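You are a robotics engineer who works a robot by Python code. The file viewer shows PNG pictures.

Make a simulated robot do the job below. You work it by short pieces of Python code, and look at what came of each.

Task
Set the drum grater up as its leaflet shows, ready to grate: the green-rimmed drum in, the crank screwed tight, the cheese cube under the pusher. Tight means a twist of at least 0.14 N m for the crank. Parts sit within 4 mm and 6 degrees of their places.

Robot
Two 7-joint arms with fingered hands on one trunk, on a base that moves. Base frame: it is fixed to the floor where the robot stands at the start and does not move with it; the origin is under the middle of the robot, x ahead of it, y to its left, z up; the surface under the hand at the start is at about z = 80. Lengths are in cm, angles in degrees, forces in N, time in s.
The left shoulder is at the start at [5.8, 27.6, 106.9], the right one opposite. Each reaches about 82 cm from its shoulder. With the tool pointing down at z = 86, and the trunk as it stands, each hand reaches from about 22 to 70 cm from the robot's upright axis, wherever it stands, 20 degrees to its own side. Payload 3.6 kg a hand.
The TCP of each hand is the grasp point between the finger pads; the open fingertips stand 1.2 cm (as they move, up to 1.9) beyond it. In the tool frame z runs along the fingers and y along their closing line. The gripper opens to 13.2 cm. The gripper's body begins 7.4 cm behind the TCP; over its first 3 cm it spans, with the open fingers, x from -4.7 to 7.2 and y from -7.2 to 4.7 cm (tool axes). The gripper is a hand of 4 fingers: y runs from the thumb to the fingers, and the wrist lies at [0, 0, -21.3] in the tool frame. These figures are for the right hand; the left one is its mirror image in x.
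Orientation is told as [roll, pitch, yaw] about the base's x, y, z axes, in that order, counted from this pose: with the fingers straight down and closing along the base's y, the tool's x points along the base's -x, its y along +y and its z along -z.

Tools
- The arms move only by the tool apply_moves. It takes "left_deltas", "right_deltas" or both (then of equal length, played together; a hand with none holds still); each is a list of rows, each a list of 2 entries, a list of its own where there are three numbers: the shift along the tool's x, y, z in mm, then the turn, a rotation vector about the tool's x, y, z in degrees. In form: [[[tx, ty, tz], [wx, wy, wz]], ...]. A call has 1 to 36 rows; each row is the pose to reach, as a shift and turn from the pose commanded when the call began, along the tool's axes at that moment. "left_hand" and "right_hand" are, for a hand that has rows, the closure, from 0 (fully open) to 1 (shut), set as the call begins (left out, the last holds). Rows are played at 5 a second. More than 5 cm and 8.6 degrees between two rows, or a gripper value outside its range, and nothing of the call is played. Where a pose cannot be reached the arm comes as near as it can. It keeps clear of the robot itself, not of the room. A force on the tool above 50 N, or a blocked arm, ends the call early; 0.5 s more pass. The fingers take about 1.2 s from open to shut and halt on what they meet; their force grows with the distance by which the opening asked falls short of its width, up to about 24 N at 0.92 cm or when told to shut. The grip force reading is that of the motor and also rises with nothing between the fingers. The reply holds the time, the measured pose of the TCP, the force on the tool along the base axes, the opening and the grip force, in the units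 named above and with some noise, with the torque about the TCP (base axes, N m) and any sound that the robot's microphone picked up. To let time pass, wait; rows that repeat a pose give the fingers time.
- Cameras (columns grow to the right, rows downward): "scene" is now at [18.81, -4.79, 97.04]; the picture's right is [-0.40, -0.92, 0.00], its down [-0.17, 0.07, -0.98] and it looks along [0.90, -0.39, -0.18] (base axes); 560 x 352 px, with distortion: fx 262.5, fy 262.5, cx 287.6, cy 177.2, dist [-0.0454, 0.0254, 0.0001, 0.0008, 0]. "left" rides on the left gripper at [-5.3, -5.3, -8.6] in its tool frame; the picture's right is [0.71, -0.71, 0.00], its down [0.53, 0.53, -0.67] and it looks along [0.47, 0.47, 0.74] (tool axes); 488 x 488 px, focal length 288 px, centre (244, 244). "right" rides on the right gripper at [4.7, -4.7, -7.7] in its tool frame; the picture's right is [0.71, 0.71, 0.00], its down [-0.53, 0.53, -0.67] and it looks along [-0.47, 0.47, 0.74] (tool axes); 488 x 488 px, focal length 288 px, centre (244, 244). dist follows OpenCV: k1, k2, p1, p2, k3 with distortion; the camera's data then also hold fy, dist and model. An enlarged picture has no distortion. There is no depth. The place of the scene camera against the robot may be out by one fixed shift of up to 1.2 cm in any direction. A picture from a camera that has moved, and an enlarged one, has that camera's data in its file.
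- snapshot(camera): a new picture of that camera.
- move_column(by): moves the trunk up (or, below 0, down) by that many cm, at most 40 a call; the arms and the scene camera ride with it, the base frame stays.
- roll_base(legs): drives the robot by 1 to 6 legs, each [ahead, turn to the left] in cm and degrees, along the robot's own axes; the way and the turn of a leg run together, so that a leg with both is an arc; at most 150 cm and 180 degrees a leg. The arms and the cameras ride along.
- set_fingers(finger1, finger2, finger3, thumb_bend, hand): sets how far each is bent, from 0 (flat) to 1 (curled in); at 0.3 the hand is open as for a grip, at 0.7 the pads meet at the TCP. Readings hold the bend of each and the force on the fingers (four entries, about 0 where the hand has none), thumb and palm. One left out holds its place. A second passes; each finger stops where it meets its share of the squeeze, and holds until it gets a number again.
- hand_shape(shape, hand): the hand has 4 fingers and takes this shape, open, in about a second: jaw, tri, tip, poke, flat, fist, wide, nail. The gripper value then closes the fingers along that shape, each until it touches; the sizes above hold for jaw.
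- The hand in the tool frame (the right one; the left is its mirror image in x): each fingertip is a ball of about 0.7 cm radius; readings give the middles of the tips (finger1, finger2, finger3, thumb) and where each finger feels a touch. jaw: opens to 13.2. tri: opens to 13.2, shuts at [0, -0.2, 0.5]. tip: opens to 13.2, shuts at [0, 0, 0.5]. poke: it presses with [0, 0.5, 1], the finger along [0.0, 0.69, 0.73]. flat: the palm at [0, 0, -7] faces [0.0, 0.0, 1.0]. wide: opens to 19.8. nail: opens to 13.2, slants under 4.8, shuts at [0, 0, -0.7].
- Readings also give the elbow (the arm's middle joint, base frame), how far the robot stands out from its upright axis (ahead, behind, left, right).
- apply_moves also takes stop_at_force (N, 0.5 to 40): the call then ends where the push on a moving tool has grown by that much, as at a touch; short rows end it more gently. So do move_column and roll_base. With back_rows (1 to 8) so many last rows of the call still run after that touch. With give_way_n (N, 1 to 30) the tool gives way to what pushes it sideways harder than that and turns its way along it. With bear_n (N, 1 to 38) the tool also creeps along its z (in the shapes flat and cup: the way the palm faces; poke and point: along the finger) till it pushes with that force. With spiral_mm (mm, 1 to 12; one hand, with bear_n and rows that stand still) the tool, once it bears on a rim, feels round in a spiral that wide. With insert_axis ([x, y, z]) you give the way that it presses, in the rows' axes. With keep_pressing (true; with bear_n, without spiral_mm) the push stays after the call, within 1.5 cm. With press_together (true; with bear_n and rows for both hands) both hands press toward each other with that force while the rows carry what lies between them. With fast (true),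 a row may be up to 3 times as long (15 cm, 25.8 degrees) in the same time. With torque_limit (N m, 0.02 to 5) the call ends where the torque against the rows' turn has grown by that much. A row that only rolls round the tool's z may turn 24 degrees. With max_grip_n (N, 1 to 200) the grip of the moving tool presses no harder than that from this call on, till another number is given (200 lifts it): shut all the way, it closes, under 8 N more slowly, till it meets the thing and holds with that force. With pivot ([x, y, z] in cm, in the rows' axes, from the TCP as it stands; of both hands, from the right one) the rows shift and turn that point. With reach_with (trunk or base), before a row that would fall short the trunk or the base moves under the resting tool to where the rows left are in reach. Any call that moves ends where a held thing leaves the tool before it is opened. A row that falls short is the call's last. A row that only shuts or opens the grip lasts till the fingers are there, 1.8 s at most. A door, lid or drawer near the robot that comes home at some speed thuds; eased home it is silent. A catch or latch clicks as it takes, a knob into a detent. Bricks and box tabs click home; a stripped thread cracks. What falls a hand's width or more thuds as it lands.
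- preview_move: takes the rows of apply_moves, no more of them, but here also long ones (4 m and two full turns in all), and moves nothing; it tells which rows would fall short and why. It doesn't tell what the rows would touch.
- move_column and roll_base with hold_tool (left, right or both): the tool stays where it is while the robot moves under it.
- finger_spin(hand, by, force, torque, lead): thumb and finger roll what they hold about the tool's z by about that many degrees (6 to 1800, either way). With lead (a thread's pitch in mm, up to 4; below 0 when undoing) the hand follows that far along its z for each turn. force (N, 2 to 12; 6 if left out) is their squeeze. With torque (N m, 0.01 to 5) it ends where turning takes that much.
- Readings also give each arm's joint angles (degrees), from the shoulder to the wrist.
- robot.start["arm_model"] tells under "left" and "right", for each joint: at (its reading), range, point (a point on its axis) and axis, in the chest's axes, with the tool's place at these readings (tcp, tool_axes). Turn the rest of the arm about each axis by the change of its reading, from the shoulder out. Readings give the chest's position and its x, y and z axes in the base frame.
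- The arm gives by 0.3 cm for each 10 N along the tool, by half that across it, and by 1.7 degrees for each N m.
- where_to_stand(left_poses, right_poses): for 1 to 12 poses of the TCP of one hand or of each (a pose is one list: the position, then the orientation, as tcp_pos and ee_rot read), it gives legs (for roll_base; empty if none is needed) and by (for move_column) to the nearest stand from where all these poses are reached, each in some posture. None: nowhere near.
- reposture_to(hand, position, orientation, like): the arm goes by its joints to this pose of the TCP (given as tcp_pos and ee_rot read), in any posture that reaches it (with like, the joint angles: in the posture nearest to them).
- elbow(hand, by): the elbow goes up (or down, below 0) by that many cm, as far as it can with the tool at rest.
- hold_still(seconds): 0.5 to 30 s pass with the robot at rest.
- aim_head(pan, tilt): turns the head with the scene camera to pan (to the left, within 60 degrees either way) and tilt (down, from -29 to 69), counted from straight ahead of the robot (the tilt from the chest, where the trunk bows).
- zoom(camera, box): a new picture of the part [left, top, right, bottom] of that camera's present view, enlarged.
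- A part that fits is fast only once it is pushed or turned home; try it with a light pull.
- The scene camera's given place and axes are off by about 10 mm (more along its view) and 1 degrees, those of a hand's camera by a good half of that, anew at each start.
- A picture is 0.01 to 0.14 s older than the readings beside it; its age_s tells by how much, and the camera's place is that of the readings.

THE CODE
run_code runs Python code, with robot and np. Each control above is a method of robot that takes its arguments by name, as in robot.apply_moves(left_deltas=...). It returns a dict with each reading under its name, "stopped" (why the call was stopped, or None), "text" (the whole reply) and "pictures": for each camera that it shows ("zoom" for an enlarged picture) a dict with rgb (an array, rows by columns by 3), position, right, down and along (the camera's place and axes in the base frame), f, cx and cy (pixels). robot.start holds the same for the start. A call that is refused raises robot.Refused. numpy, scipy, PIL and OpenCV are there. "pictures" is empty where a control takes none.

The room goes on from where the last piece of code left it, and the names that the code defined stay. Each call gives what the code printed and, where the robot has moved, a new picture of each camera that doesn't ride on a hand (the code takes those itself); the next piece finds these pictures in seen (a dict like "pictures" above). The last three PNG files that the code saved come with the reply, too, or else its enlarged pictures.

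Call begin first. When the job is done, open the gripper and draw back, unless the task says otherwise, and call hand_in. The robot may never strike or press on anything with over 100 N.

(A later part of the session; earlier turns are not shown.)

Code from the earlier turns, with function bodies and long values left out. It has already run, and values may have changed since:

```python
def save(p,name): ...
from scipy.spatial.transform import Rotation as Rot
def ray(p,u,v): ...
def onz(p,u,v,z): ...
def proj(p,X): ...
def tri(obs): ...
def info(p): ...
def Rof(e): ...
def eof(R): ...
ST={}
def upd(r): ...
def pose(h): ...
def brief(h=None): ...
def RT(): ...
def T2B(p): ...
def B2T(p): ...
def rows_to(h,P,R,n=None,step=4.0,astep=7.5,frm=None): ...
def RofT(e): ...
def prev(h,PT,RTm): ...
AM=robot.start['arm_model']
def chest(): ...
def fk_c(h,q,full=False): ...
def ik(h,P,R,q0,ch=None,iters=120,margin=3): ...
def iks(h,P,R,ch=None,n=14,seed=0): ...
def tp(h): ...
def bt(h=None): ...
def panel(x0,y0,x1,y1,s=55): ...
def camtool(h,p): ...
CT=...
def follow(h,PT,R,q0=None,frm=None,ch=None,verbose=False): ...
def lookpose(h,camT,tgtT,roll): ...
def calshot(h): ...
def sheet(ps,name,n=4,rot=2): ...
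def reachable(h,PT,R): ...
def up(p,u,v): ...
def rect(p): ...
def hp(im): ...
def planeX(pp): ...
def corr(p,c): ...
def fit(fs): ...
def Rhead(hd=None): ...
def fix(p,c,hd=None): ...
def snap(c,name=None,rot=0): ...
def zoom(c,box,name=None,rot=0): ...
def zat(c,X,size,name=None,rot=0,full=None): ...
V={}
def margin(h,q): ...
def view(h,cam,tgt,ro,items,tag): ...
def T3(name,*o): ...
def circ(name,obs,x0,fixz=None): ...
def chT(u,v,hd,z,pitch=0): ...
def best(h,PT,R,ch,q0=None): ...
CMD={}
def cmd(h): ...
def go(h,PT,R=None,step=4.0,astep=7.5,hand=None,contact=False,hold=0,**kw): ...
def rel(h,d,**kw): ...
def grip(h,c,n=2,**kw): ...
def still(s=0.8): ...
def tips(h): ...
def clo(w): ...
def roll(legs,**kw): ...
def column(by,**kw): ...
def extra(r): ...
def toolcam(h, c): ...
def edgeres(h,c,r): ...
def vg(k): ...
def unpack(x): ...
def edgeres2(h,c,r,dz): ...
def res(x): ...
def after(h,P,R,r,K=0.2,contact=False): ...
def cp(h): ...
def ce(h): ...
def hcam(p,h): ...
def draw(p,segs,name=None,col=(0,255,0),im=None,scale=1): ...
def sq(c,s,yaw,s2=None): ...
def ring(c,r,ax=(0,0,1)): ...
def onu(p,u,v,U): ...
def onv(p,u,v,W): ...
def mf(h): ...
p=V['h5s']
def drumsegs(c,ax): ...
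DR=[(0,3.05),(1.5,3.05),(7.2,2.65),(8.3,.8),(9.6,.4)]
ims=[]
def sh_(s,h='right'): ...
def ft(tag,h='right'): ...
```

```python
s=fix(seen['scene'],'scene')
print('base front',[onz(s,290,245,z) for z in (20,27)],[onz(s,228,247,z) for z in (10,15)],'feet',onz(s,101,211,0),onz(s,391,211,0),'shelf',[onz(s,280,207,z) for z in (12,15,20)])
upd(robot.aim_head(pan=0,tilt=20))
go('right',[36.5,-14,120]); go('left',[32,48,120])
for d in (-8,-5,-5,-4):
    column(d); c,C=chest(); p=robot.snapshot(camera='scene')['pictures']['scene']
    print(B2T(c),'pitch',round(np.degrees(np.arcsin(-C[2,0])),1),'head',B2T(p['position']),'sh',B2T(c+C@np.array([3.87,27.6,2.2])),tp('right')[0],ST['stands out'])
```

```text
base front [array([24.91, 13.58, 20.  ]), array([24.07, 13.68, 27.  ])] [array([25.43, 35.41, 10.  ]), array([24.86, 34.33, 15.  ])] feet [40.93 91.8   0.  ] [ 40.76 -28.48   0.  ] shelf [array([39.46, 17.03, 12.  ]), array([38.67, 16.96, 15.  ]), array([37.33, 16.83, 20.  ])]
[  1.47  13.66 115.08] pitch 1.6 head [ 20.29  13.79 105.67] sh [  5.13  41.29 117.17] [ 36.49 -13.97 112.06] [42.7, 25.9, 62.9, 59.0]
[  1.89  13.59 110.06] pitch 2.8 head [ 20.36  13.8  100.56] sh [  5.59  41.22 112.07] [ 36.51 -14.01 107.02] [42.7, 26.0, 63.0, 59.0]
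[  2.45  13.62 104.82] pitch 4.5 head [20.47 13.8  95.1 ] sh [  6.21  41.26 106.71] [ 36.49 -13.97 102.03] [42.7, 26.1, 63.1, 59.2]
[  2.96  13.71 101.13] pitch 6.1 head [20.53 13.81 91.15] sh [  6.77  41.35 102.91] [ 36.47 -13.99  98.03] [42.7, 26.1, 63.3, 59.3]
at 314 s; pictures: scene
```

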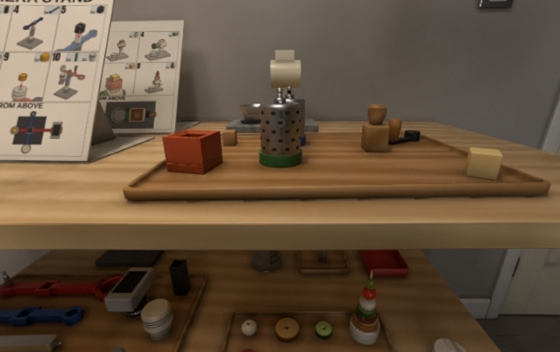

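```python
column(20)
GY=np.radians(2.3); C0=np.array([85.12,15.35,92.93]); ga=np.array([-np.sin(GY),np.cos(GY),0]); gf=np.array([-np.cos(GY),-np.sin(GY),0]); gu=np.array([0,0,1.])
def rad(phi): return np.cos(np.radians(phi))*gf+np.sin(np.radians(phi))*gu
def Lpose(al,phi,s=3.95,flip=False,c0=None):
    "left pinch on the drum's axis at s from the post"
    al=np.radians(al); z=-np.cos(al)*ga-np.sin(al)*rad(phi); x=-np.sin(al)*ga+np.cos(al)*rad(phi)
    if flip: x=-x
    y=np.cross(z,x); return (C0 if c0 is None else np.array(c0))+s*ga-0.5*z, RT()@np.array([x,y,z]).T
def Rpose(be,psi,roll,s=-7.3,r=5.8):
    be=np.radians(be); z=np.cos(be)*ga-np.sin(be)*rad(psi); x=np.sin(be)*ga+np.cos(be)*rad(psi); y=np.cross(z,x)
    R=np.array([x,y,z]).T@Rot.from_euler('z',roll,degrees=True).as_matrix()
    return C0+s*ga+r*rad(psi)-0.5*z, RT()@R
ch=chT(13.9,13.6,0.5,108,3.5)
q0=[60,40,-60,70,-90,20,-50]
for al,phi,s in [(66,25,12.3),(66,25,3.95),(50,5,3.95),(50,25,3.95),(50,45,3.95),(55,50,3.95),(45,35,3.95)]:
    P,R=Lpose(al,phi,s); q,e,pts=ik('left',T2B(P),R,q0,ch); print('L',al,phi,s,q.round(),np.round(e,1),'elb',B2T(pts[3]),'wr',B2T(pts[5]))
for be,psi in [(20,-20),(20,0),(20,30),(25,-20),(25,40),(30,-20),(30,50)]:
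  for roll in (45,135):
    P,R=Rpose(be,psi,roll); q,e,pts=ik('right',T2B(P),R,[70,20,-70,50,-110,60,60],ch); print('R',be,psi,roll,q.round(),np.round(e,1),'elb',B2T(pts[3]),'wr',B2T(pts[5]),'cam',P+B2T(R@CT['right'][0]))
```

```text
L 66 25 12.3 [  57.   32.  -35.   80. -147.   42.   34.] [0. 0.] elb [43.26 52.09 94.73] wr [ 66.24  35.77 101.33]
L 66 25 3.95 [  60.   18.  -33.   73. -158.   45.   37.] [0. 0.] elb [44.73 44.95 94.01] wr [ 66.57  27.43 101.33]
L 50 5 3.95 [  54.   21.  -34.   67. -122.   14.  -10.] [0. 0.] elb [42.96 47.27 91.75] wr [67.79 32.63 94.37]
L 50 25 3.95 [  69.   32.  -56.   67. -116.   21.   22.] [0. 0.] elb [ 46.22  50.17 100.06] wr [69.3  32.7  99.97]
L 50 45 3.95 [ 78.  31. -59.  55. -89.  37.  15.] [0. 0.] elb [ 47.84  47.81 104.21] wr [ 72.6   32.82 104.72]
L 55 50 3.95 [ 80.  29. -58.  53. -95.  44.  22.] [0. 0.] elb [ 48.28  46.34 105.27] wr [ 72.99  31.33 106.59]
L 45 35 3.95 [ 73.  32. -58.  59. -84.  27.   1.] [0. 0.] elb [ 47.06  49.31 102.18] wr [ 71.73  34.19 101.76]
R 20 -20 45 [ 72.  12. -17.   5. -45.  75.  95.] [0.3 0.9] elb [ 47.78 -12.69  99.54] wr [ 74.39 -12.97  88.15] cam [69.63  1.03 87.2 ]
R 20 -20 135 [  71.   25.  -78.   29. -161.  -61.   -2.] [0. 0.] elb [ 47.27 -18.22  98.71] wr [ 73.79 -12.9   88.41] cam [74.41 -1.68 97.7 ]
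R 20 0 45 [ 75.  14. -17.   5. -51.  75. 120.] [1.4 4.1] elb [ 48.41 -12.82 101.64] wr [ 75.72 -13.3   92.07] cam [68.64  0.99 93.04]
R 20 0 135 [  75.   35.  -82.   47. -161.  -48.   19.] [0. 0.] elb [ 47.36 -22.7  102.2 ] wr [ 72.98 -12.93  92.94] cam [ 76.72  -1.59 101.31]
R 20 30 45 [ 82.  16. -23.   5. -58.  75. 158.] [1.3 3.8] elb [ 49.14 -12.6  105.36] wr [ 77.4  -13.2   99.15] cam [ 70.98   1.08 101.54]
R 20 30 135 [ 67.  27. -34.  45. -53.  57. -94.] [0. 0.] elb [ 46.88 -20.56  98.82] wr [ 74.77 -12.86  99.56] cam [ 82.12  -1.37 104.72]
R 25 -20 45 [ 71.  11. -13.   5. -44.  73.  93.] [1.  2.8] elb [ 47.57 -12.51  98.95] wr [ 73.93 -12.47  86.98] cam [69.11  2.01 87.03]
R 25 -20 135 [  67.   29.  -72.   41. -161.  -51.   -6.] [0. 0.] elb [ 46.4 -21.   97.8] wr [ 72.12 -12.24  87.81] cam [73.65 -1.39 97.43]
R 25 40 45 [  91.   38. -102.   49. -161.  -45.  -18.] [0. 0.] elb [ 48.56 -21.55 110.65] wr [ 74.72 -12.13 102.59] cam [ 72.26   2.14 104.29]
R 25 40 135 [ 70.  30. -39.  48. -57.  54. -77.] [0. 0.] elb [ 47.32 -21.27 100.66] wr [ 74.72 -12.14 102.58] cam [ 83.6   -0.99 105.69]
R 30 -20 45 [ 70.  10. -11.   5. -43.  71.  90.] [1.6 4.7] elb [ 47.33 -12.26  98.33] wr [ 73.4  -11.83  85.77] cam [68.67  3.04 86.88]
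R 30 -20 135 [  63.   31.  -66.   49. -161.  -43.  -11.] [0. 0.] elb [ 45.39 -22.53  96.39] wr [ 70.5  -11.43  87.23] cam [72.91 -1.03 97.17]
R 30 50 45 [  98.   35. -113.   46. -159.  -46.   -4.] [0. 0.] elb [ 48.81 -19.52 113.42] wr [ 75.45 -11.22 105.73] cam [ 74.12   3.26 106.77]
R 30 50 135 [ 74.  30. -42.  46. -63.  56. -62.] [0. 0.] elb [ 48.13 -20.37 103.02] wr [ 75.46 -11.23 105.72] cam [ 85.34  -0.53 106.46]
at 317 s; pictures: scene
```

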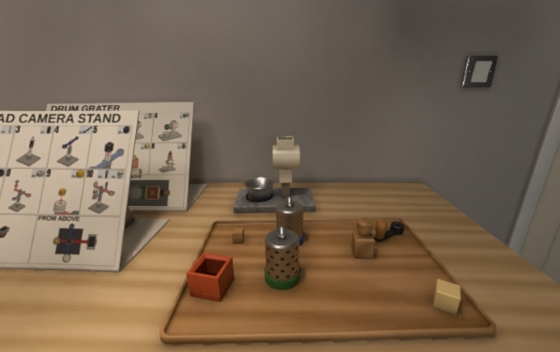

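```python
roll([[11.5,0]]); bt()
upd(robot.aim_head(pan=0,tilt=69)); still(0.5); s=snap('scene','b.png')
upd(robot.aim_head(pan=0,tilt=25))
go('left',[42,46,118],RofT([0,0,-19]))
go('right',[52,0,108],RofT([0,0,115]),hand=clo(8.2))
if reachable('right',[54.6,15.7,98],RofT([0,0,-160])):
    go('right',[54.6,15.7,98],RofT([0,0,-160])); go('right',[54.6,15.7,93.5]); still(0.5); bt('right')
    DR=[(0,3.05),(1.5,3.05),(7.5,2.65),(8.4,.75),(9.6,.33)]
    V['g3']=hcam(zat('right',[54.6,15.7,87],11),'right'); draw(V['g3'],drumsegs([54.6,15.7,80.75],[0,0,1]),'a.png',scale=2)
```

```text
Traceback (most recent call last):
  File "code64", line 2, in <module>
    roll([[11.5,0]]); bt()
    ~~~~^^^^^^^^^^^^
TypeError: 'int' object is not callable
at 317 s; pictures: none, as the robot has not moved
```

```python
def drive(legs,**kw):
    r=upd(robot.roll_base(legs=legs,**kw)); extra(r); CMD.clear()
    if r['stopped']: print('STOPPED',r['stopped'])
    return r
drive([[11.5,0]]); bt()
upd(robot.aim_head(pan=0,tilt=69)); still(0.5); s=snap('scene','b.png')
upd(robot.aim_head(pan=0,tilt=25))
go('left',[42,46,118],RofT([0,0,-19]))
go('right',[52,0,108],RofT([0,0,115]),hand=clo(8.2))
if reachable('right',[54.6,15.7,98],RofT([0,0,-160])):
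    go('right',[54.6,15.7,98],RofT([0,0,-160])); go('right',[54.6,15.7,93.5]); still(0.5); bt('right')
    DR=[(0,3.05),(1.5,3.05),(7.5,2.65),(8.4,.75),(9.6,.33)]
    V['g3']=hcam(zat('right',[54.6,15.7,87],11),'right'); draw(V['g3'],drumsegs([54.6,15.7,80.75],[0,0,1]),'a.png',scale=2)
```

```text
left T [ 43.85  47.81 117.97] [  0.1  -0.1 -19.1] F [ 0.81 -0.04 -0.5 ] Tq [ 0.03  0.01 -0.01] w 13.08 ff [0.1, 0.0, 0.0, 0.0, 0.0, 0.1] 
   q [63.1, 82.2, -22.8, 124.6, -64.4, 115.4, -45.2] elb [ 30.46  69.28 126.04]
right T [ 47.84 -14.11 118.  ] [-0.1  0.  30. ] F [ 0.76 -0.17  0.4 ] Tq [-0.    0.02  0.01] w 13.17 ff [0.0, 0.1, 0.0, 0.0, 0.0, 0.0] 
   q [80.0, 73.6, -42.4, 119.2, -67.2, 110.5, 129.5] elb [ 35.96 -37.71 128.34]
t 318.9 stopped None base [12.38 13.43] 0.2 chest [ 12.85  13.76 120.63]
right T [54.67 15.59 93.56] [   0.1    0.  -160.2] F [ 0.27 -0.53 -0.1 ] Tq [ 0.01 -0.04  0.03] w 8.26 ff [0.0, 0.0, 0.0, 0.1, 0.0, 0.0] 
   q [80.7, 17.3, -74.4, 84.3, -99.4, 87.3, -27.7] elb [ 47.75 -12.47 116.65]
t 330.4 stopped None base [12.38 13.43] 0.2 chest [ 12.79  13.7  120.49]
at 330 s; pictures: scene, b.png, a.png
```

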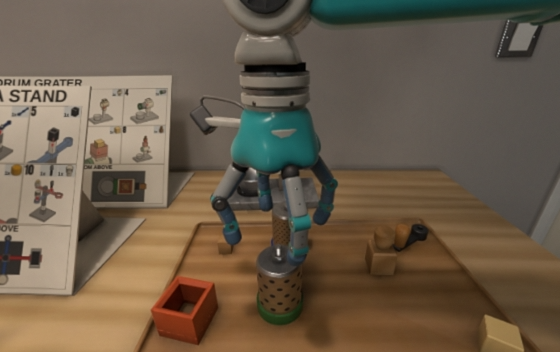

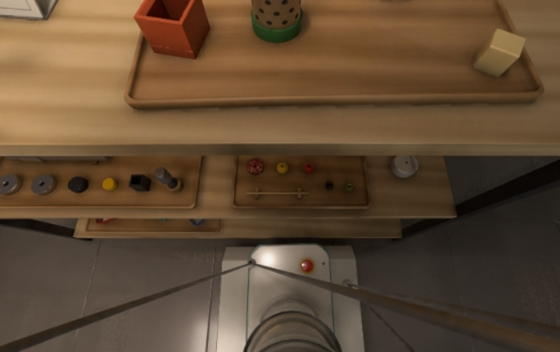

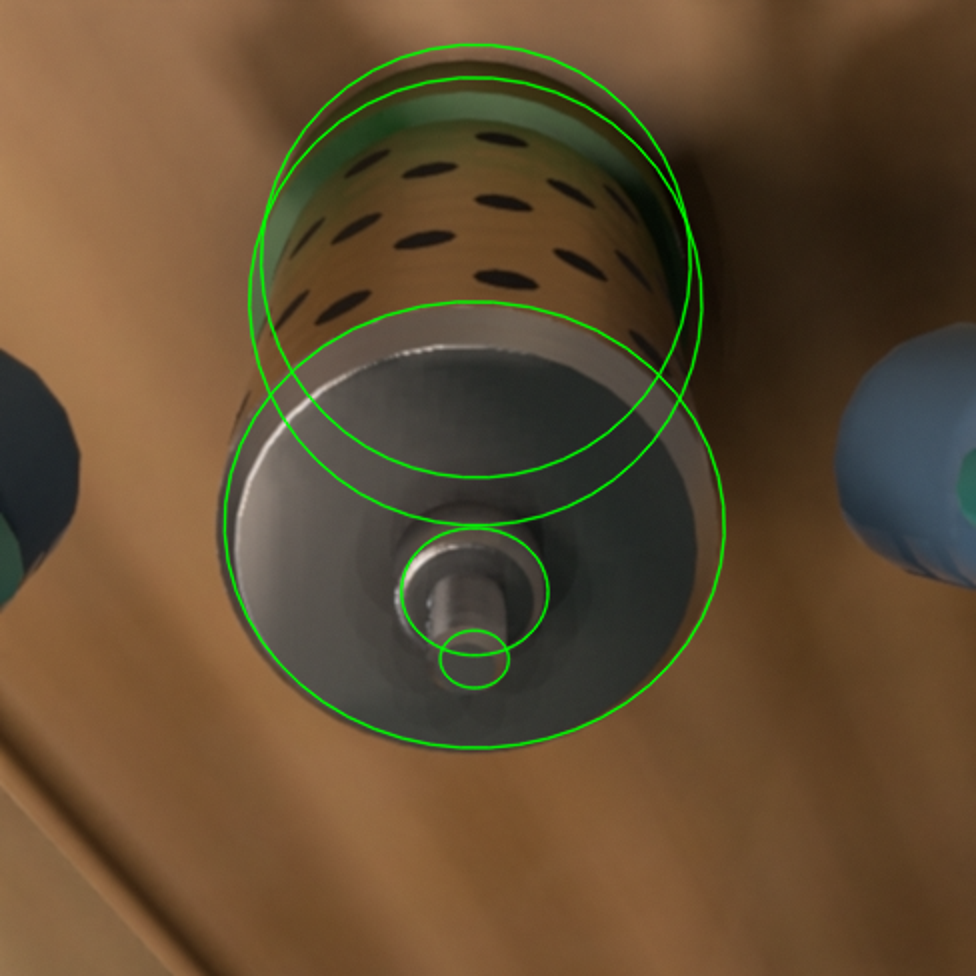

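```python
go('right',[54.63,15.65,87.5],step=1.5,stop_at_force=3)
grip('right',1.0,n=5,max_grip_n=14); bt('right'); print(ST['right_fingertips'],ST.get('right_touch')); DG=cp('right')[2]-80.75
rel('right',[0,0,4],step=1); still(); print(mf('right')); rel('right',[0,0,12],step=3); still(); bt('right'); print(mf('right'))
V['g4']=hcam(zat('right',cp('right')-[0,0,1],12),'right'); draw(V['g4'],drumsegs(cp('right')-[0,0,DG],[0,0,1]),'a.png')
```

```text
right T [54.57 15.68 87.48] [   0.     0.  -160.2] F [-0.82  1.38 -0.4 ] Tq [ 0.   -0.01 -0.01] w 4.76 ff [13.4, 12.7, 11.2, 0.0, 12.8, 0.0] 
   q [76.1, 14.7, -78.7, 80.3, -103.9, 82.0, -29.2] elb [ 46.78 -12.07 113.86]
t 335.7 stopped None base [12.38 13.43] 0.2 chest [ 12.79  13.7  120.49]
[[3.07, -0.07, 0.48], [0.05, 3.29, 0.5], [-3.0, -0.02, 0.52], [0.04, -2.91, 0.51]] [[2.86, 0.11, 0.56], [0.07, 2.93, 0.58], [-2.58, 0.11, 0.52], [0.2, -2.5, 0.56]]
[ 0.29  0.02 -0.79]
right T [ 54.86  15.49 103.55] [   0.1   -0.  -160.3] F [-0.45 -0.   -1.5 ] Tq [-0.02  0.02 -0.02] w 4.74 ff [14.1, 13.4, 11.7, 0.0, 12.4, 0.0] 
   q [89.7, 20.3, -68.0, 85.3, -90.6, 94.8, -27.2] elb [ 48.37 -12.57 122.84]
t 339.9 stopped None base [12.38 13.43] 0.2 chest [ 12.79  13.7  120.49]
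[ 0.1  -0.19 -0.69]
at 340 s; pictures: scene, a.png
```

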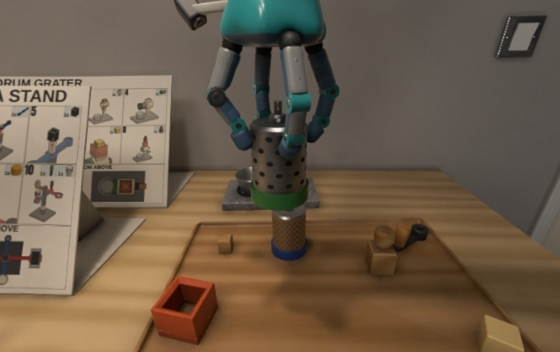

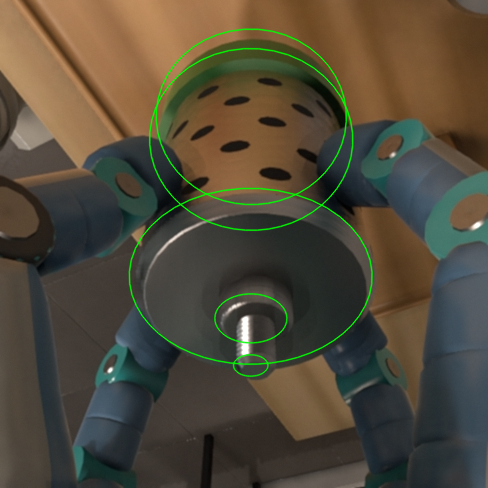

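```python
HO=np.array([66,20,105.])
PR,RR=Rpose(0,0,160); PR=HO-6.0*ga
PL,RL=Lpose(66,25,0,c0=HO); zL=B2T(RL[:,2])
print(follow('right',PR,RR)[:2]); reachable('right',PR,RR)
print(follow('left',PL-7*zL,RL)[:2]); reachable('left',PL-7*zL,RL)
for m,q,pts in iks('left',T2B(PL),RL,n=10): print(round(m),q,B2T(pts[3]))
```

```text
(array([ 47.94,  19.16, -27.3 ,  64.9 , -56.89,  63.81, -99.7 ]), np.float64(0.00930218934832795))
(array([  61.18,   51.  ,  -60.91,  134.91, -161.  ,   73.26,   83.91]), np.float64(1.1378741006306197))
  preview: left hand would fall short: row 15 (row 15: joint 5 at its end (1 is at the shoulder); short by 0.8 cm and 3.0 degrees; another posture of the arm reaches the last pose; with reach_with the robot looks for a place from which the rows are in reach)
24 [ 63.84  44.54 -68.56 120.2   10.01 -64.78 -92.24] [ 42.67  56.65 113.54]
16 [  27.29    4.27  -22.16  118.52    3.47  -72.86 -155.94] [31.35 41.84 93.78]
24 [  45.64   33.05  -47.04  119.54    9.22  -68.61 -116.75] [ 38.98  53.99 103.68]
24 [ 69.05  46.18 -74.57 120.31   9.82 -63.83 -86.21] [ 43.35  56.63 116.1 ]
21 [  29.06    8.51  -24.98  118.63    4.46  -72.53 -150.76] [32.38 43.85 94.47]
at 340 s; pictures: scene
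```

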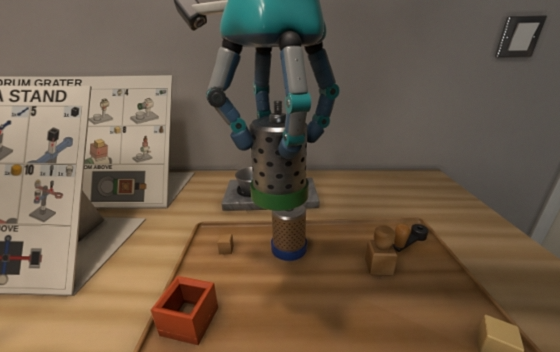

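```python
def ik3(h,PT,R,q0,j3,ch=None):
    "IK with joint 3 held"
    rg=AM[h]['range']; old=list(rg[2]); rg[2]=[j3-3.01,j3+3.01]
    try: out=ik(h,T2B(PT),R,q0,ch,iters=150)
    finally: rg[2]=old
    return out
ch=chT(13.7,13.7,0.2,112,2.3)
for j3 in (-50,-75,-100):
    print('j3',j3)
    for nm,(P,R) in dict(ho=(PL,RL),pre=Lpose(66,25,12.3),ins=Lpose(66,25),s5=Lpose(50,5),s25=Lpose(50,25),s45=Lpose(50,45),t5=Lpose(58,5),t50=Lpose(58,50)).items():
        q,e,pts=ik3('left',P,R,[70,40,j3,80,20,-50,-100],j3,ch); print('  ',nm,q.round(),np.round(e,1),'elb',B2T(pts[3]))
```

```text
j3 -50
   ho [  64.   42.  -50.  125.   22.  -76. -107.] [0. 0.] elb [ 44.14  55.46 104.53]
   pre [  59.   36.  -50.   77.   29.  -33. -131.] [0. 0.] elb [ 43.51  53.67 100.7 ]
   ins [  62.   24.  -50.   70.   21.  -37. -127.] [0. 0.] elb [ 45.35  47.06 100.09]
   s5 [  57.   25.  -50.   61.   24.   -1. -145.] [0.  0.1] elb [43.73 48.4  97.57]
   s25 [  62.   28.  -50.   63.   66.  -20. -168.] [0. 0.] elb [ 45.24  48.78 100.7 ]
   s45 [  70.   26.  -50.   53.   83.  -38. -169.] [0.1 0.4] elb [ 47.08  46.66 104.46]
   t5 [  56.   24.  -50.   66.  -21.  -13. -101.] [0. 0.] elb [43.38 47.88 96.78]
   t50 [  74.   24.  -50.   51.   72.  -46. -156.] [0. 0.] elb [ 47.69  45.01 105.8 ]
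j3 -75
   ho [ 85.  52. -75. 125.  24. -66. -84.] [0. 0.] elb [ 44.78  56.84 115.78]
   pre [  72.   43.  -75.   77.   21.  -26. -101.] [0. 0.] elb [ 45.28  54.76 107.47]
   ins [ 75.  31. -75.  70.  19. -31. -99.] [0. 0.] elb [ 47.33  48.37 106.7 ]
   s5 [ 68.  31. -75.  62. -76. -14. -22.] [0. 0.] elb [ 45.94  49.56 102.95]
   s25 [  73.   34.  -75.   63.   60.   -7. -141.] [0. 0.] elb [ 46.87  49.86 106.33]
   s45 [  80.   31.  -75.   54.  105.  -26. -169.] [0.1 0.7] elb [ 47.95  47.62 109.16]
   t5 [ 68.  30. -75.  66. -42. -22. -57.] [0. 0.] elb [ 45.94  49.19 102.68]
   t50 [  83.   29.  -75.   52.   93.  -34. -154.] [0. 0.] elb [ 48.41  45.88 110.42]
j3 -100
   ho [ 107.   53. -100.  125.   22.  -58.  -63.] [0. 0.] elb [ 43.89  54.34 125.15]
   pre [  86.   44. -100.   77.    5.  -22.  -64.] [0. 0.] elb [ 46.66  53.08 113.79]
   ins [  89.   32. -100.   70.   12.  -27.  -68.] [0. 0.] elb [ 48.46  46.68 113.12]
   s5 [  80.   32. -100.   62.  -67.  -26.   -9.] [0. 0.] elb [ 47.69  48.17 108.24]
   s25 [  86.   34. -100.   63.  -59.   -7.   -1.] [0.  0.1] elb [ 48.06  48.42 111.81]
   s45 [  91.   33. -100.   58.  126.  -13. -169.] [0.5 3.2] elb [ 48.44  46.84 114.31]
   t5 [  81.   31. -100.   66.  -43.  -32.  -33.] [0. 0.] elb [ 47.85  47.66 108.54]
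   t50 [  93.   29. -100.   52.  121.  -23. -161.] [0. 0.] elb [ 48.73  44.69 114.94]
at 340 s; pictures: none, as the robot has not moved
```

```python
go('right',[60,4,106],RR); bt('right')
go('left',[44,44,124],RofT([0,0,-19]))
Pw=np.array([60,36,120.]); q,e,pts=ik3('left',Pw,RL,[85,52,-75,125,24,-66,-84],-80); print(q,e,B2T(pts[3]))
def repost(h,PT,R,q):
    r=upd(robot.reposture_to(hand=h,position=T2B(PT).tolist(),orientation=eof(R).tolist(),like=[float(x) for x in q])); extra(r); CMD.clear()
    if r['stopped']: print('STOPPED',r['stopped'])
repost('left',Pw,RL,q); sh_('tip','left'); grip('left',clo(9.0),n=3); bt()
```

```text
right T [ 60.     3.92 105.84] [ -89.9   20.2 -178. ] F [-0.    0.22 -0.6 ] Tq [0.01 0.04 0.02] w 4.77 ff [14.2, 13.7, 11.1, 0.0, 12.2, 0.0] 
   q [33.8, 34.0, -22.4, 87.6, -53.0, 64.9, -93.8] elb [ 34.54 -28.73 100.92]
t 343.0 stopped None base [12.38 13.43] 0.2 chest [ 12.69  13.81 120.78]
[ 91.14  90.63 -80.01 139.86  38.25 -43.15 -90.32] (np.float64(0.001375031950117547), np.float64(0.0011780939129038628)) [ 28.17  69.05 132.09]
left T [ 60.04  35.99 120.08] [-66.9   9.8  70.3] F [ 0.86 -1.02  0.5 ] Tq [-0.    0.01  0.02] w 9.0 ff [0.0, 0.1, 0.0, 0.0, 0.1, 0.0] 
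   q [90.2, 91.0, -77.7, 139.9, 40.3, -43.5, -91.9] elb [ 28.23  69.18 131.66]
right T [ 59.99   3.94 105.82] [ -90.3   20.2 -178. ] F [ 0.67 -0.22 -1.9 ] Tq [-0.06 -0.02  0.01] w 4.75 ff [14.2, 14.6, 10.0, 0.0, 11.0, 0.0] 
   q [33.8, 33.9, -22.3, 87.7, -52.8, 64.8, -93.6] elb [ 34.63 -28.67 100.3 ]
t 352.0 stopped None base [12.38 13.43] 0.2 chest [ 12.78  13.75 120.62]
at 352 s; pictures: scene
```

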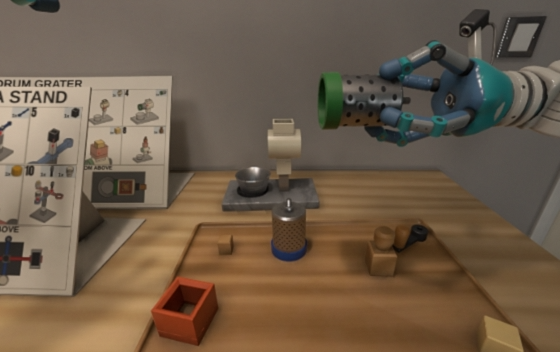

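```python
HO=np.array([68,20,105.]); PR=HO-6.0*ga; PL,RL=Lpose(66,25,0,c0=HO)
go('right',PR,RR)
if reachable('left',PL-7*zL,RL): go('left',PL-7*zL,RL)
upd(robot.aim_head(pan=5,tilt=15)); still(0.6); bt()
DR=[(0,2.98),(1.5,2.98),(7.5,2.65),(8.4,.75),(9.6,.33)]
segs=drumsegs(HO+0.75*ga,-ga)
V['o1']=hcam(snap('left'),'left'); draw(V['o1'],segs,'a.png',scale=2)
V['o1s']=zat('scene',HO-2*ga,16); draw(V['o1s'],segs,'b.png',scale=2);
```

```text
left T [ 61.63  22.53 107.94] [-66.9   9.9  70.4] F [ 0.66  0.9  -0.3 ] Tq [-0.03  0.01 -0.02] w 9.0 ff [0.0, 0.0, 0.1, 0.1, 0.0, 0.0] 
   q [77.7, 54.3, -81.7, 132.2, 12.0, -67.9, -77.5] elb [ 42.53  58.86 121.58]
right T [ 68.33  14.   104.84] [ -89.8   20.  -177.3] F [-0.09  0.63 -1.8 ] Tq [-0.   -0.04 -0.02] w 4.76 ff [13.6, 13.6, 9.3, 0.0, 10.6, 0.0] 
   q [51.8, 18.0, -27.2, 57.1, -55.2, 66.7, -102.9] elb [ 42.46 -18.3  104.38]
t 356.6 stopped None base [12.38 13.43] 0.2 chest [ 12.81  13.76 120.62]
at 357 s; pictures: scene, a.png, b.png
```

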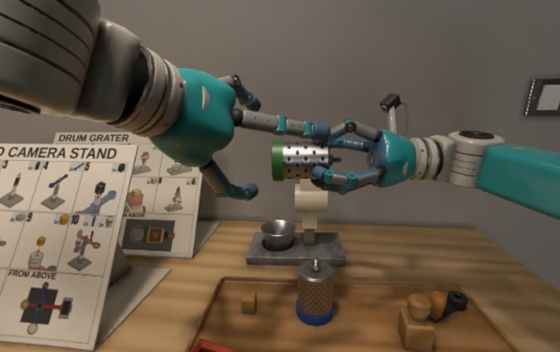

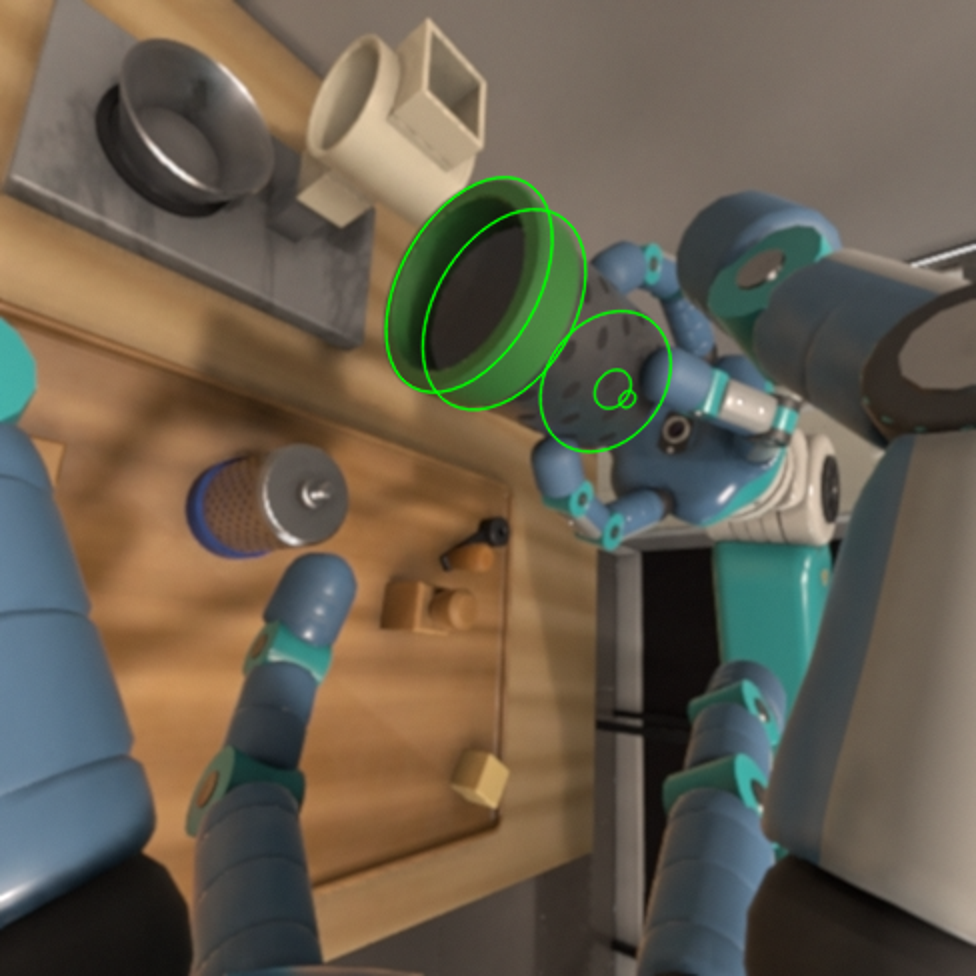

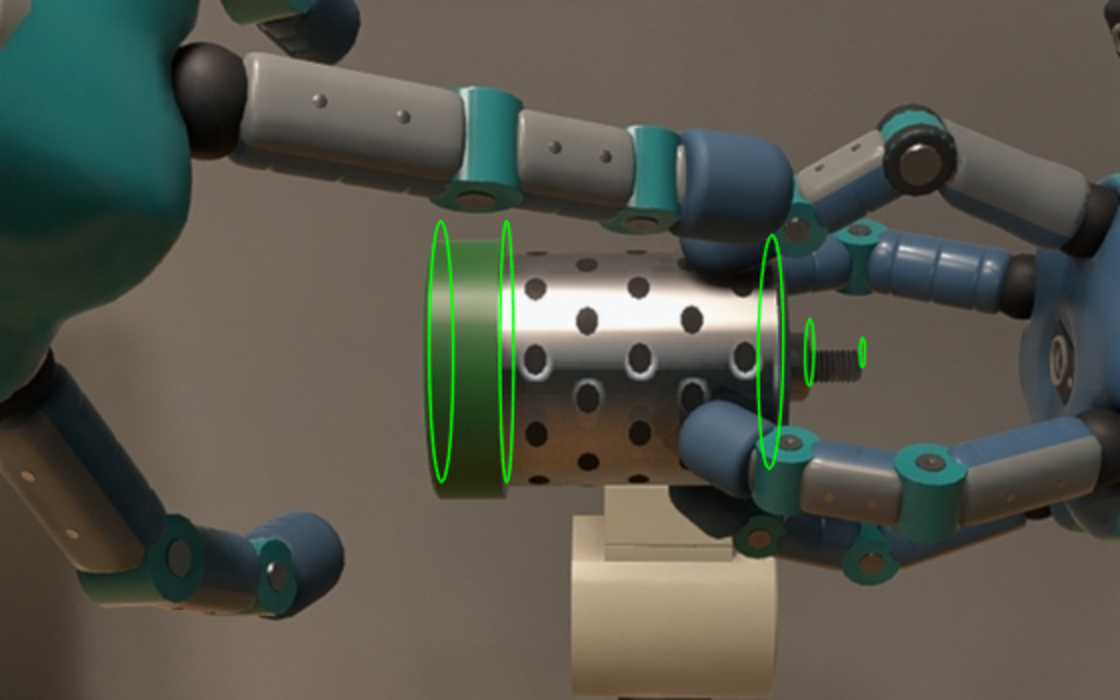

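```python
PL2=PL+0.1*ga+[0,0,-0.2]
go('left',PL2,RL,step=1.5,stop_at_force=3); still(0.6); bt('left'); print(tips('left'))
V['o2']=hcam(snap('left'),'left'); segs=drumsegs(HO+0.75*ga+[0,0,-0.2],-ga); draw(V['o2'],segs,'a.png',scale=2)
V['o2s']=zat('scene',HO-2*ga,16); draw(V['o2s'],segs+[ring(t,.7,(1,0,0)) for t in tips('left')],'b.png',scale=2);
```

```text
left T [ 67.57  20.28 104.9 ] [-66.9  10.   70.3] F [-0.4  -0.09  0.4 ] Tq [-0.03  0.01  0.01] w 9.0 ff [0.0, 0.0, 0.0, 0.0, 0.1, 0.1] 
   q [76.7, 47.1, -82.8, 116.4, 10.2, -59.2, -79.0] elb [ 44.21  55.99 119.65]
t 360.5 stopped None base [12.38 13.43] 0.2 chest [ 12.82  13.75 120.62]
[[ 70.01  29.37 103.54]
 [ 65.72  20.03  99.96]
 [ 63.98  11.95 106.82]
 [ 70.3   20.15 109.27]]
at 361 s; pictures: scene, a.png, b.png
```

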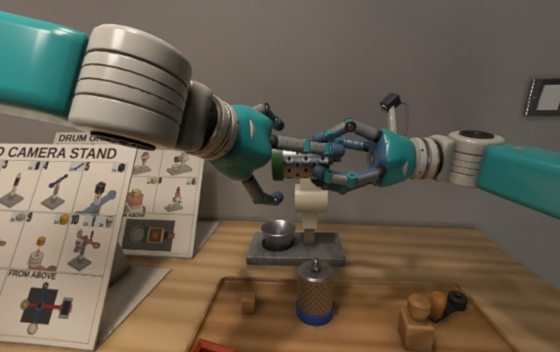

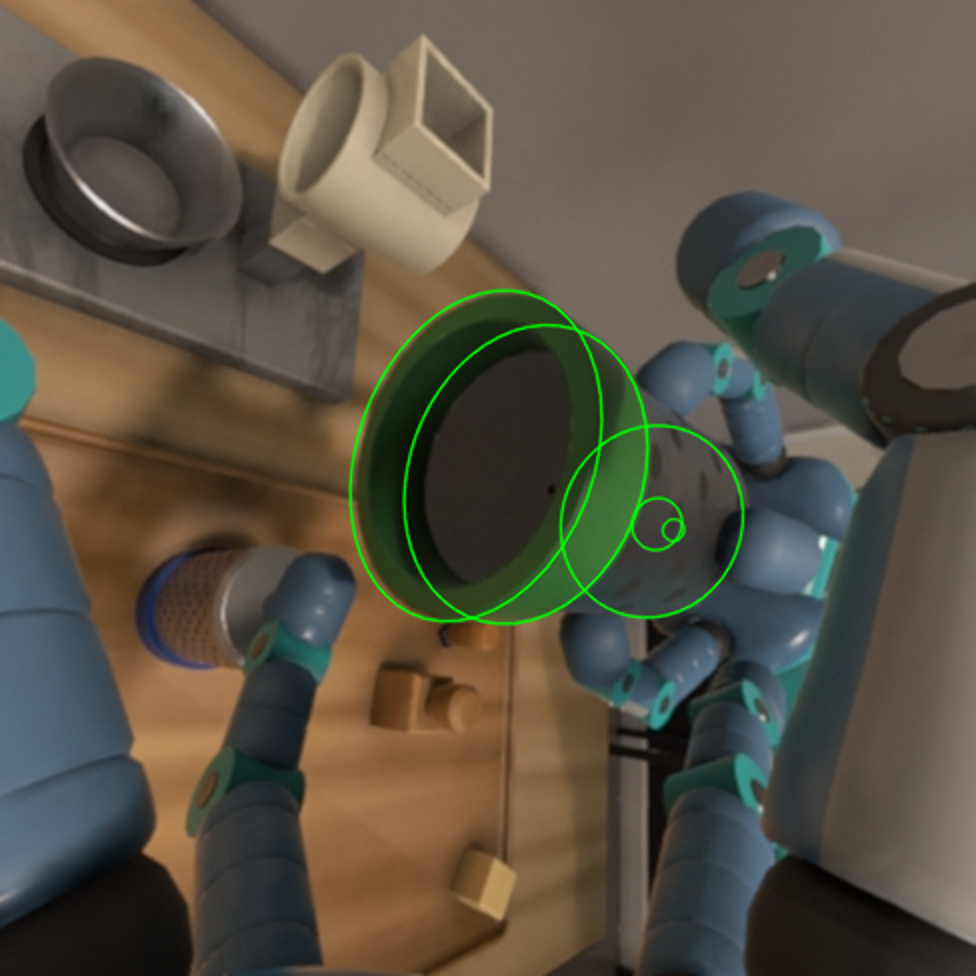

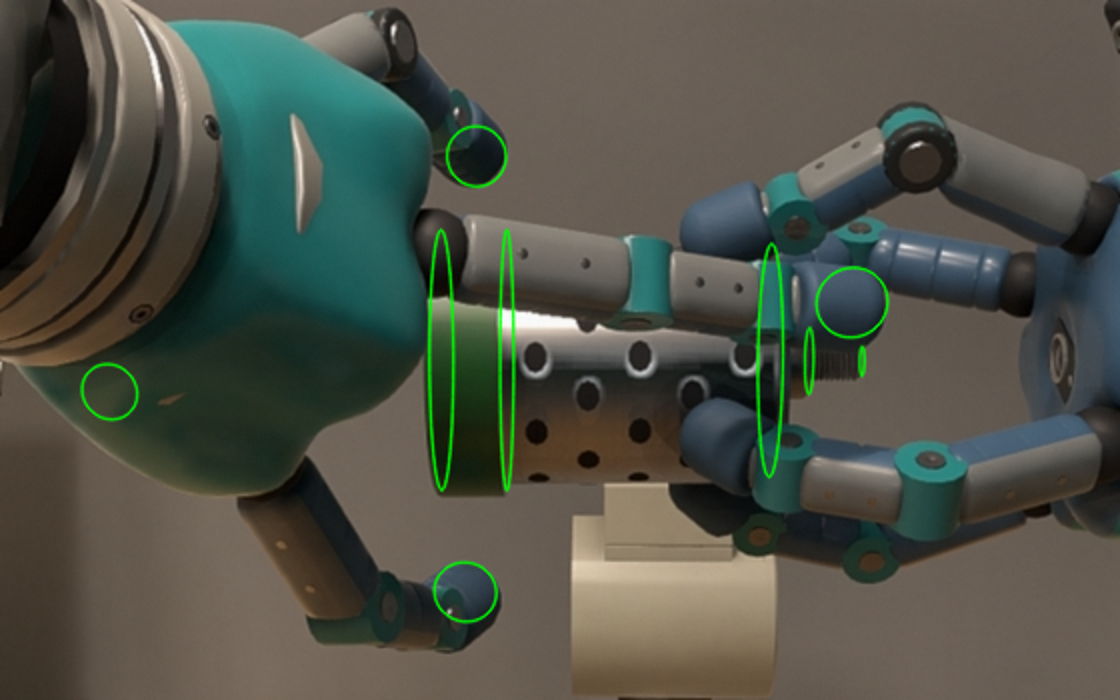

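```python
grip('left',1.0,n=7,max_grip_n=18); bt(); print(ST['left_fingertips'],ST.get('left_touch'))
V['o3']=hcam(snap('left'),'left')
if min(ST['left_finger forces'][1],ST['left_finger forces'][4])>8:
    grip('right',clo(8.0),n=4); still(0.6); bt()
    V['o4']=hcam(snap('left'),'left'); V['o4s']=zat('scene',HO-2*ga,16); draw(V['o4s'],segs,'b.png',scale=2)
    sheet([V['o3'],V['o4']],'a.png',n=2,rot=0)
```

```text
left T [ 67.55  20.21 104.89] [-66.7   9.9  70.3] F [-1.22  1.29 -0.4 ] Tq [ 0.03  0.04 -0.04] w 5.47 ff [0.0, 17.6, 0.6, 0.0, 14.0, 0.1] 
   q [76.7, 47.0, -82.8, 116.3, 10.2, -59.0, -79.1] elb [ 44.21  55.99 119.65]
right T [ 68.13  13.92 105.2 ] [ -90.3   20.1 -177.5] F [ 1.66 -0.84  3.1 ] Tq [ 0.18  0.   -0.02] w 4.86 ff [14.8, 13.2, 8.5, 0.1, 11.2, 0.0] 
   q [51.8, 17.9, -27.0, 57.1, -54.9, 66.7, -103.1] elb [ 42.46 -18.3  104.38]
t 364.2 stopped None base [12.38 13.43] 0.2 chest [ 12.82  13.75 120.62]
[[-8.15, 0.03, 0.2], [-0.04, 2.72, 0.51], [7.74, 0.03, 0.32], [0.02, -3.87, 0.56]] [None, [-0.05, 2.41, 0.47], [7.45, -0.14, 0.9], [0.08, -3.46, 0.32]]
left T [ 67.57  20.2  104.94] [-66.7   9.9  70.4] F [-0.58  0.26 -0.5 ] Tq [ 0.01 -0.    0.01] w 5.48 ff [0.0, 16.8, 0.1, 0.0, 16.1, 0.0] 
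   q [76.7, 47.0, -82.8, 116.3, 10.2, -59.1, -79.0] elb [ 43.99  56.07 119.51]
right T [ 68.35  13.99 105.03] [ -89.8   20.1 -177.4] F [ 0.23 -0.67 -0.8 ] Tq [ 0.01 -0.03  0.03] w 7.98 ff [0.0, 0.0, 0.0, 0.0, 0.1, 0.0] 
   q [51.8, 18.0, -27.2, 57.2, -55.2, 66.7, -102.9] elb [ 42.46 -18.3  104.38]
t 366.6 stopped None base [12.38 13.43] 0.2 chest [ 12.82  13.75 120.62]
at 367 s; pictures: scene, b.png, a.png
```

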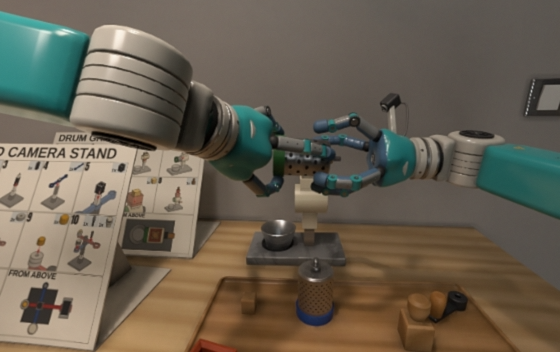

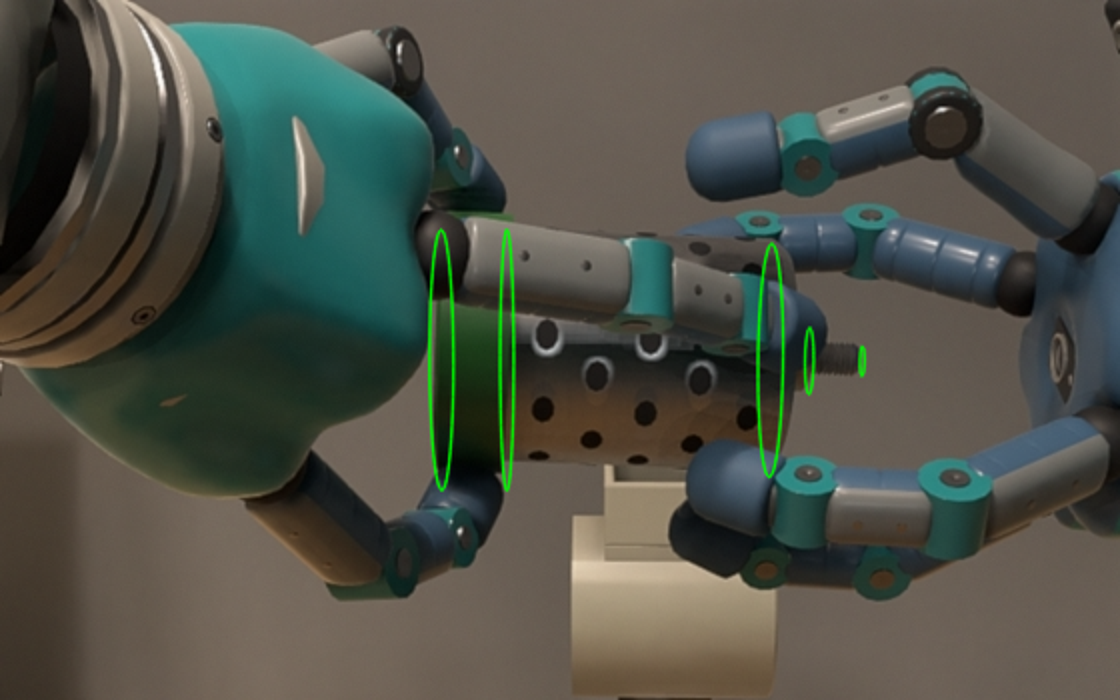

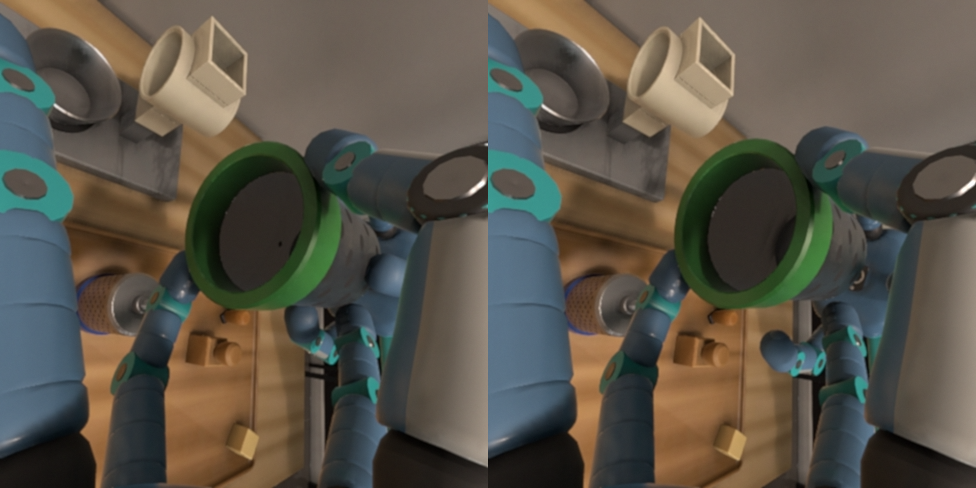

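```python
grip('right',clo(6.6),n=3); print(ST['right_finger forces'])
grip('left',clo(4.3),n=6); still(0.8); bt(); print(ST['left_fingertips'],ST.get('left_touch'))
V['o5']=hcam(snap('left','a.png'),'left'); V['o5s']=zat('scene',HO-2*ga,16); draw(V['o5s'],segs,'b.png',scale=2);
```

```text
[0.1, 0.1, 0.0, 0.0, 0.0, 0.0]
left T [ 67.64  20.19 104.93] [-66.7   9.9  70.4] F [-0.13 -0.4  -0.1 ] Tq [0.03 0.01 0.  ] w 5.5 ff [0.0, 17.1, 0.1, 0.0, 16.3, 0.1] 
   q [76.7, 47.0, -82.8, 116.3, 10.2, -59.1, -79.0] elb [ 43.99  56.07 119.51]
right T [ 68.34  14.   105.02] [ -89.7   20.  -177.2] F [ 0.   -0.45 -0.5 ] Tq [-0.01 -0.   -0.02] w 6.64 ff [0.1, 0.0, 0.0, 0.0, 0.0, 0.1] 
   q [51.8, 18.0, -27.2, 57.2, -55.2, 66.7, -102.9] elb [ 42.46 -18.3  104.38]
t 370.4 stopped None base [12.38 13.43] 0.2 chest [ 12.82  13.75 120.62]
[[-8.15, 0.03, 0.2], [0.0, 2.78, 0.44], [7.58, -0.03, 0.29], [0.01, -4.08, 0.49]] [None, [0.01, 2.36, 0.46], None, [-0.08, -3.62, 0.44]]
at 370 s; pictures: scene, a.png, b.png
```

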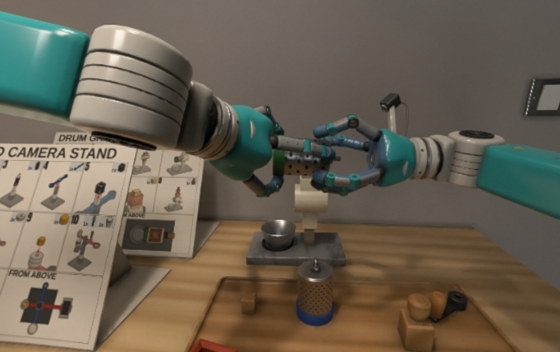

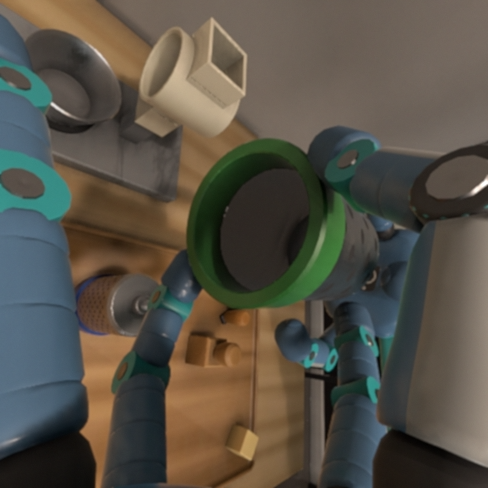

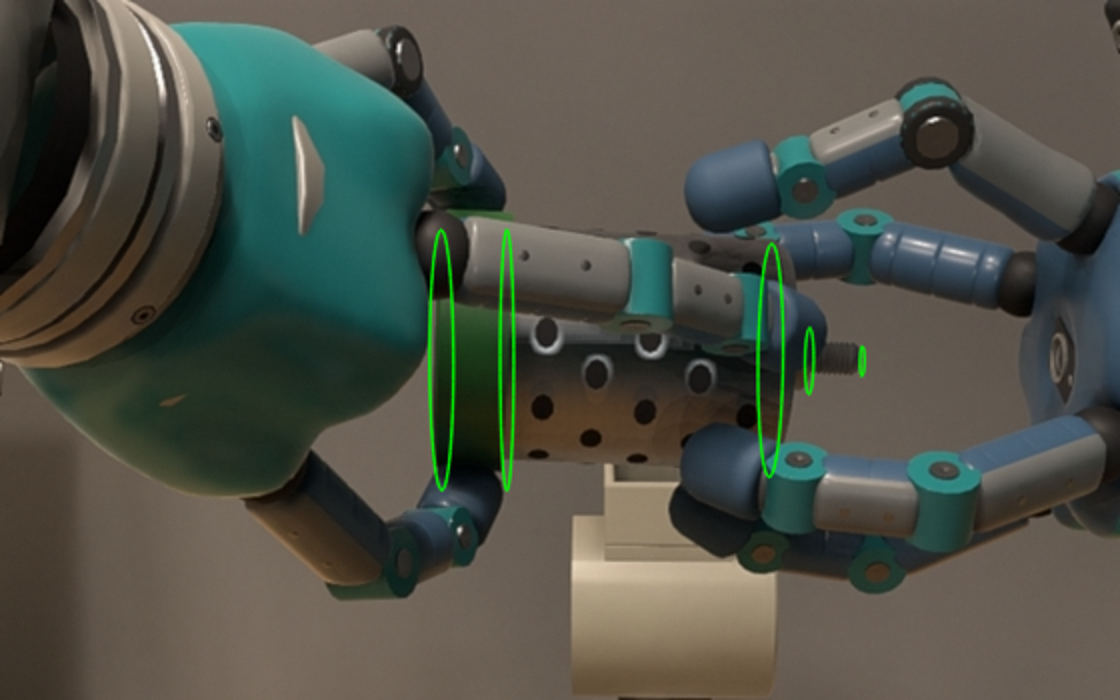

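```python
def fingers(h,**kw):
    r=upd(robot.set_fingers(hand=h,**kw)); extra(r)
    if r['stopped']: print('STOPPED',r['stopped'])
    return r
grip('right',1.0,n=5,max_grip_n=5); print(ST['right_finger forces'],ST['right_fingertips'])
fingers('left',finger3=0.0,finger1=0.1); print(ST['left_fingertips'],ST['left_finger forces'])
fingers('left',finger3=0.0); still(1.0); bt(); print(ST['left_fingertips'],ST.get('left_touch'))
V['o6']=hcam(snap('left','a.png'),'left'); V['o6s']=zat('scene',HO-2*ga,16); draw(V['o6s'],segs,'b.png',scale=2);
```

```text
[5.2, 4.3, 3.6, 0.0, 5.8, 0.1] [[3.47, -0.02, 0.52], [-0.08, 3.19, 0.58], [-2.82, 0.01, 0.52], [0.03, -3.0, 0.54]]
[[-8.93, 0.03, -0.39], [0.0, 2.78, 0.44], [9.86, -0.06, -1.11], [0.01, -4.08, 0.49]] [0.0, 17.8, 0.1, 0.0, 15.9, 0.0]
left T [ 67.64  20.18 104.9 ] [-66.7   9.8  70.4] F [-0.49 -0.81 -0.2 ] Tq [ 0.08  0.03 -0.06] w 8.71 ff [0.0, 17.7, 0.0, 0.0, 15.8, 0.0] 
   q [76.7, 47.0, -82.8, 116.2, 10.2, -59.1, -79.1] elb [ 43.99  56.07 119.51]
right T [ 68.34  14.   105.04] [ -90.    20.1 -177.4] F [0.62 0.32 1.5 ] Tq [0.06 0.01 0.04] w 4.75 ff [5.3, 5.3, 3.0, 0.0, 6.3, 0.1] 
   q [51.8, 18.0, -27.2, 57.1, -55.1, 66.7, -102.9] elb [ 42.46 -18.3  104.38]
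t 375.8 stopped None base [12.38 13.43] 0.2 chest [ 12.82  13.75 120.62]
[[-9.41, 0.05, -0.73], [0.0, 2.78, 0.44], [9.86, -0.06, -1.11], [0.01, -4.08, 0.49]] [None, [-0.03, 2.39, 0.32], None, [-0.02, -3.7, 0.41]]
at 376 s; pictures: scene, a.png, b.png
```

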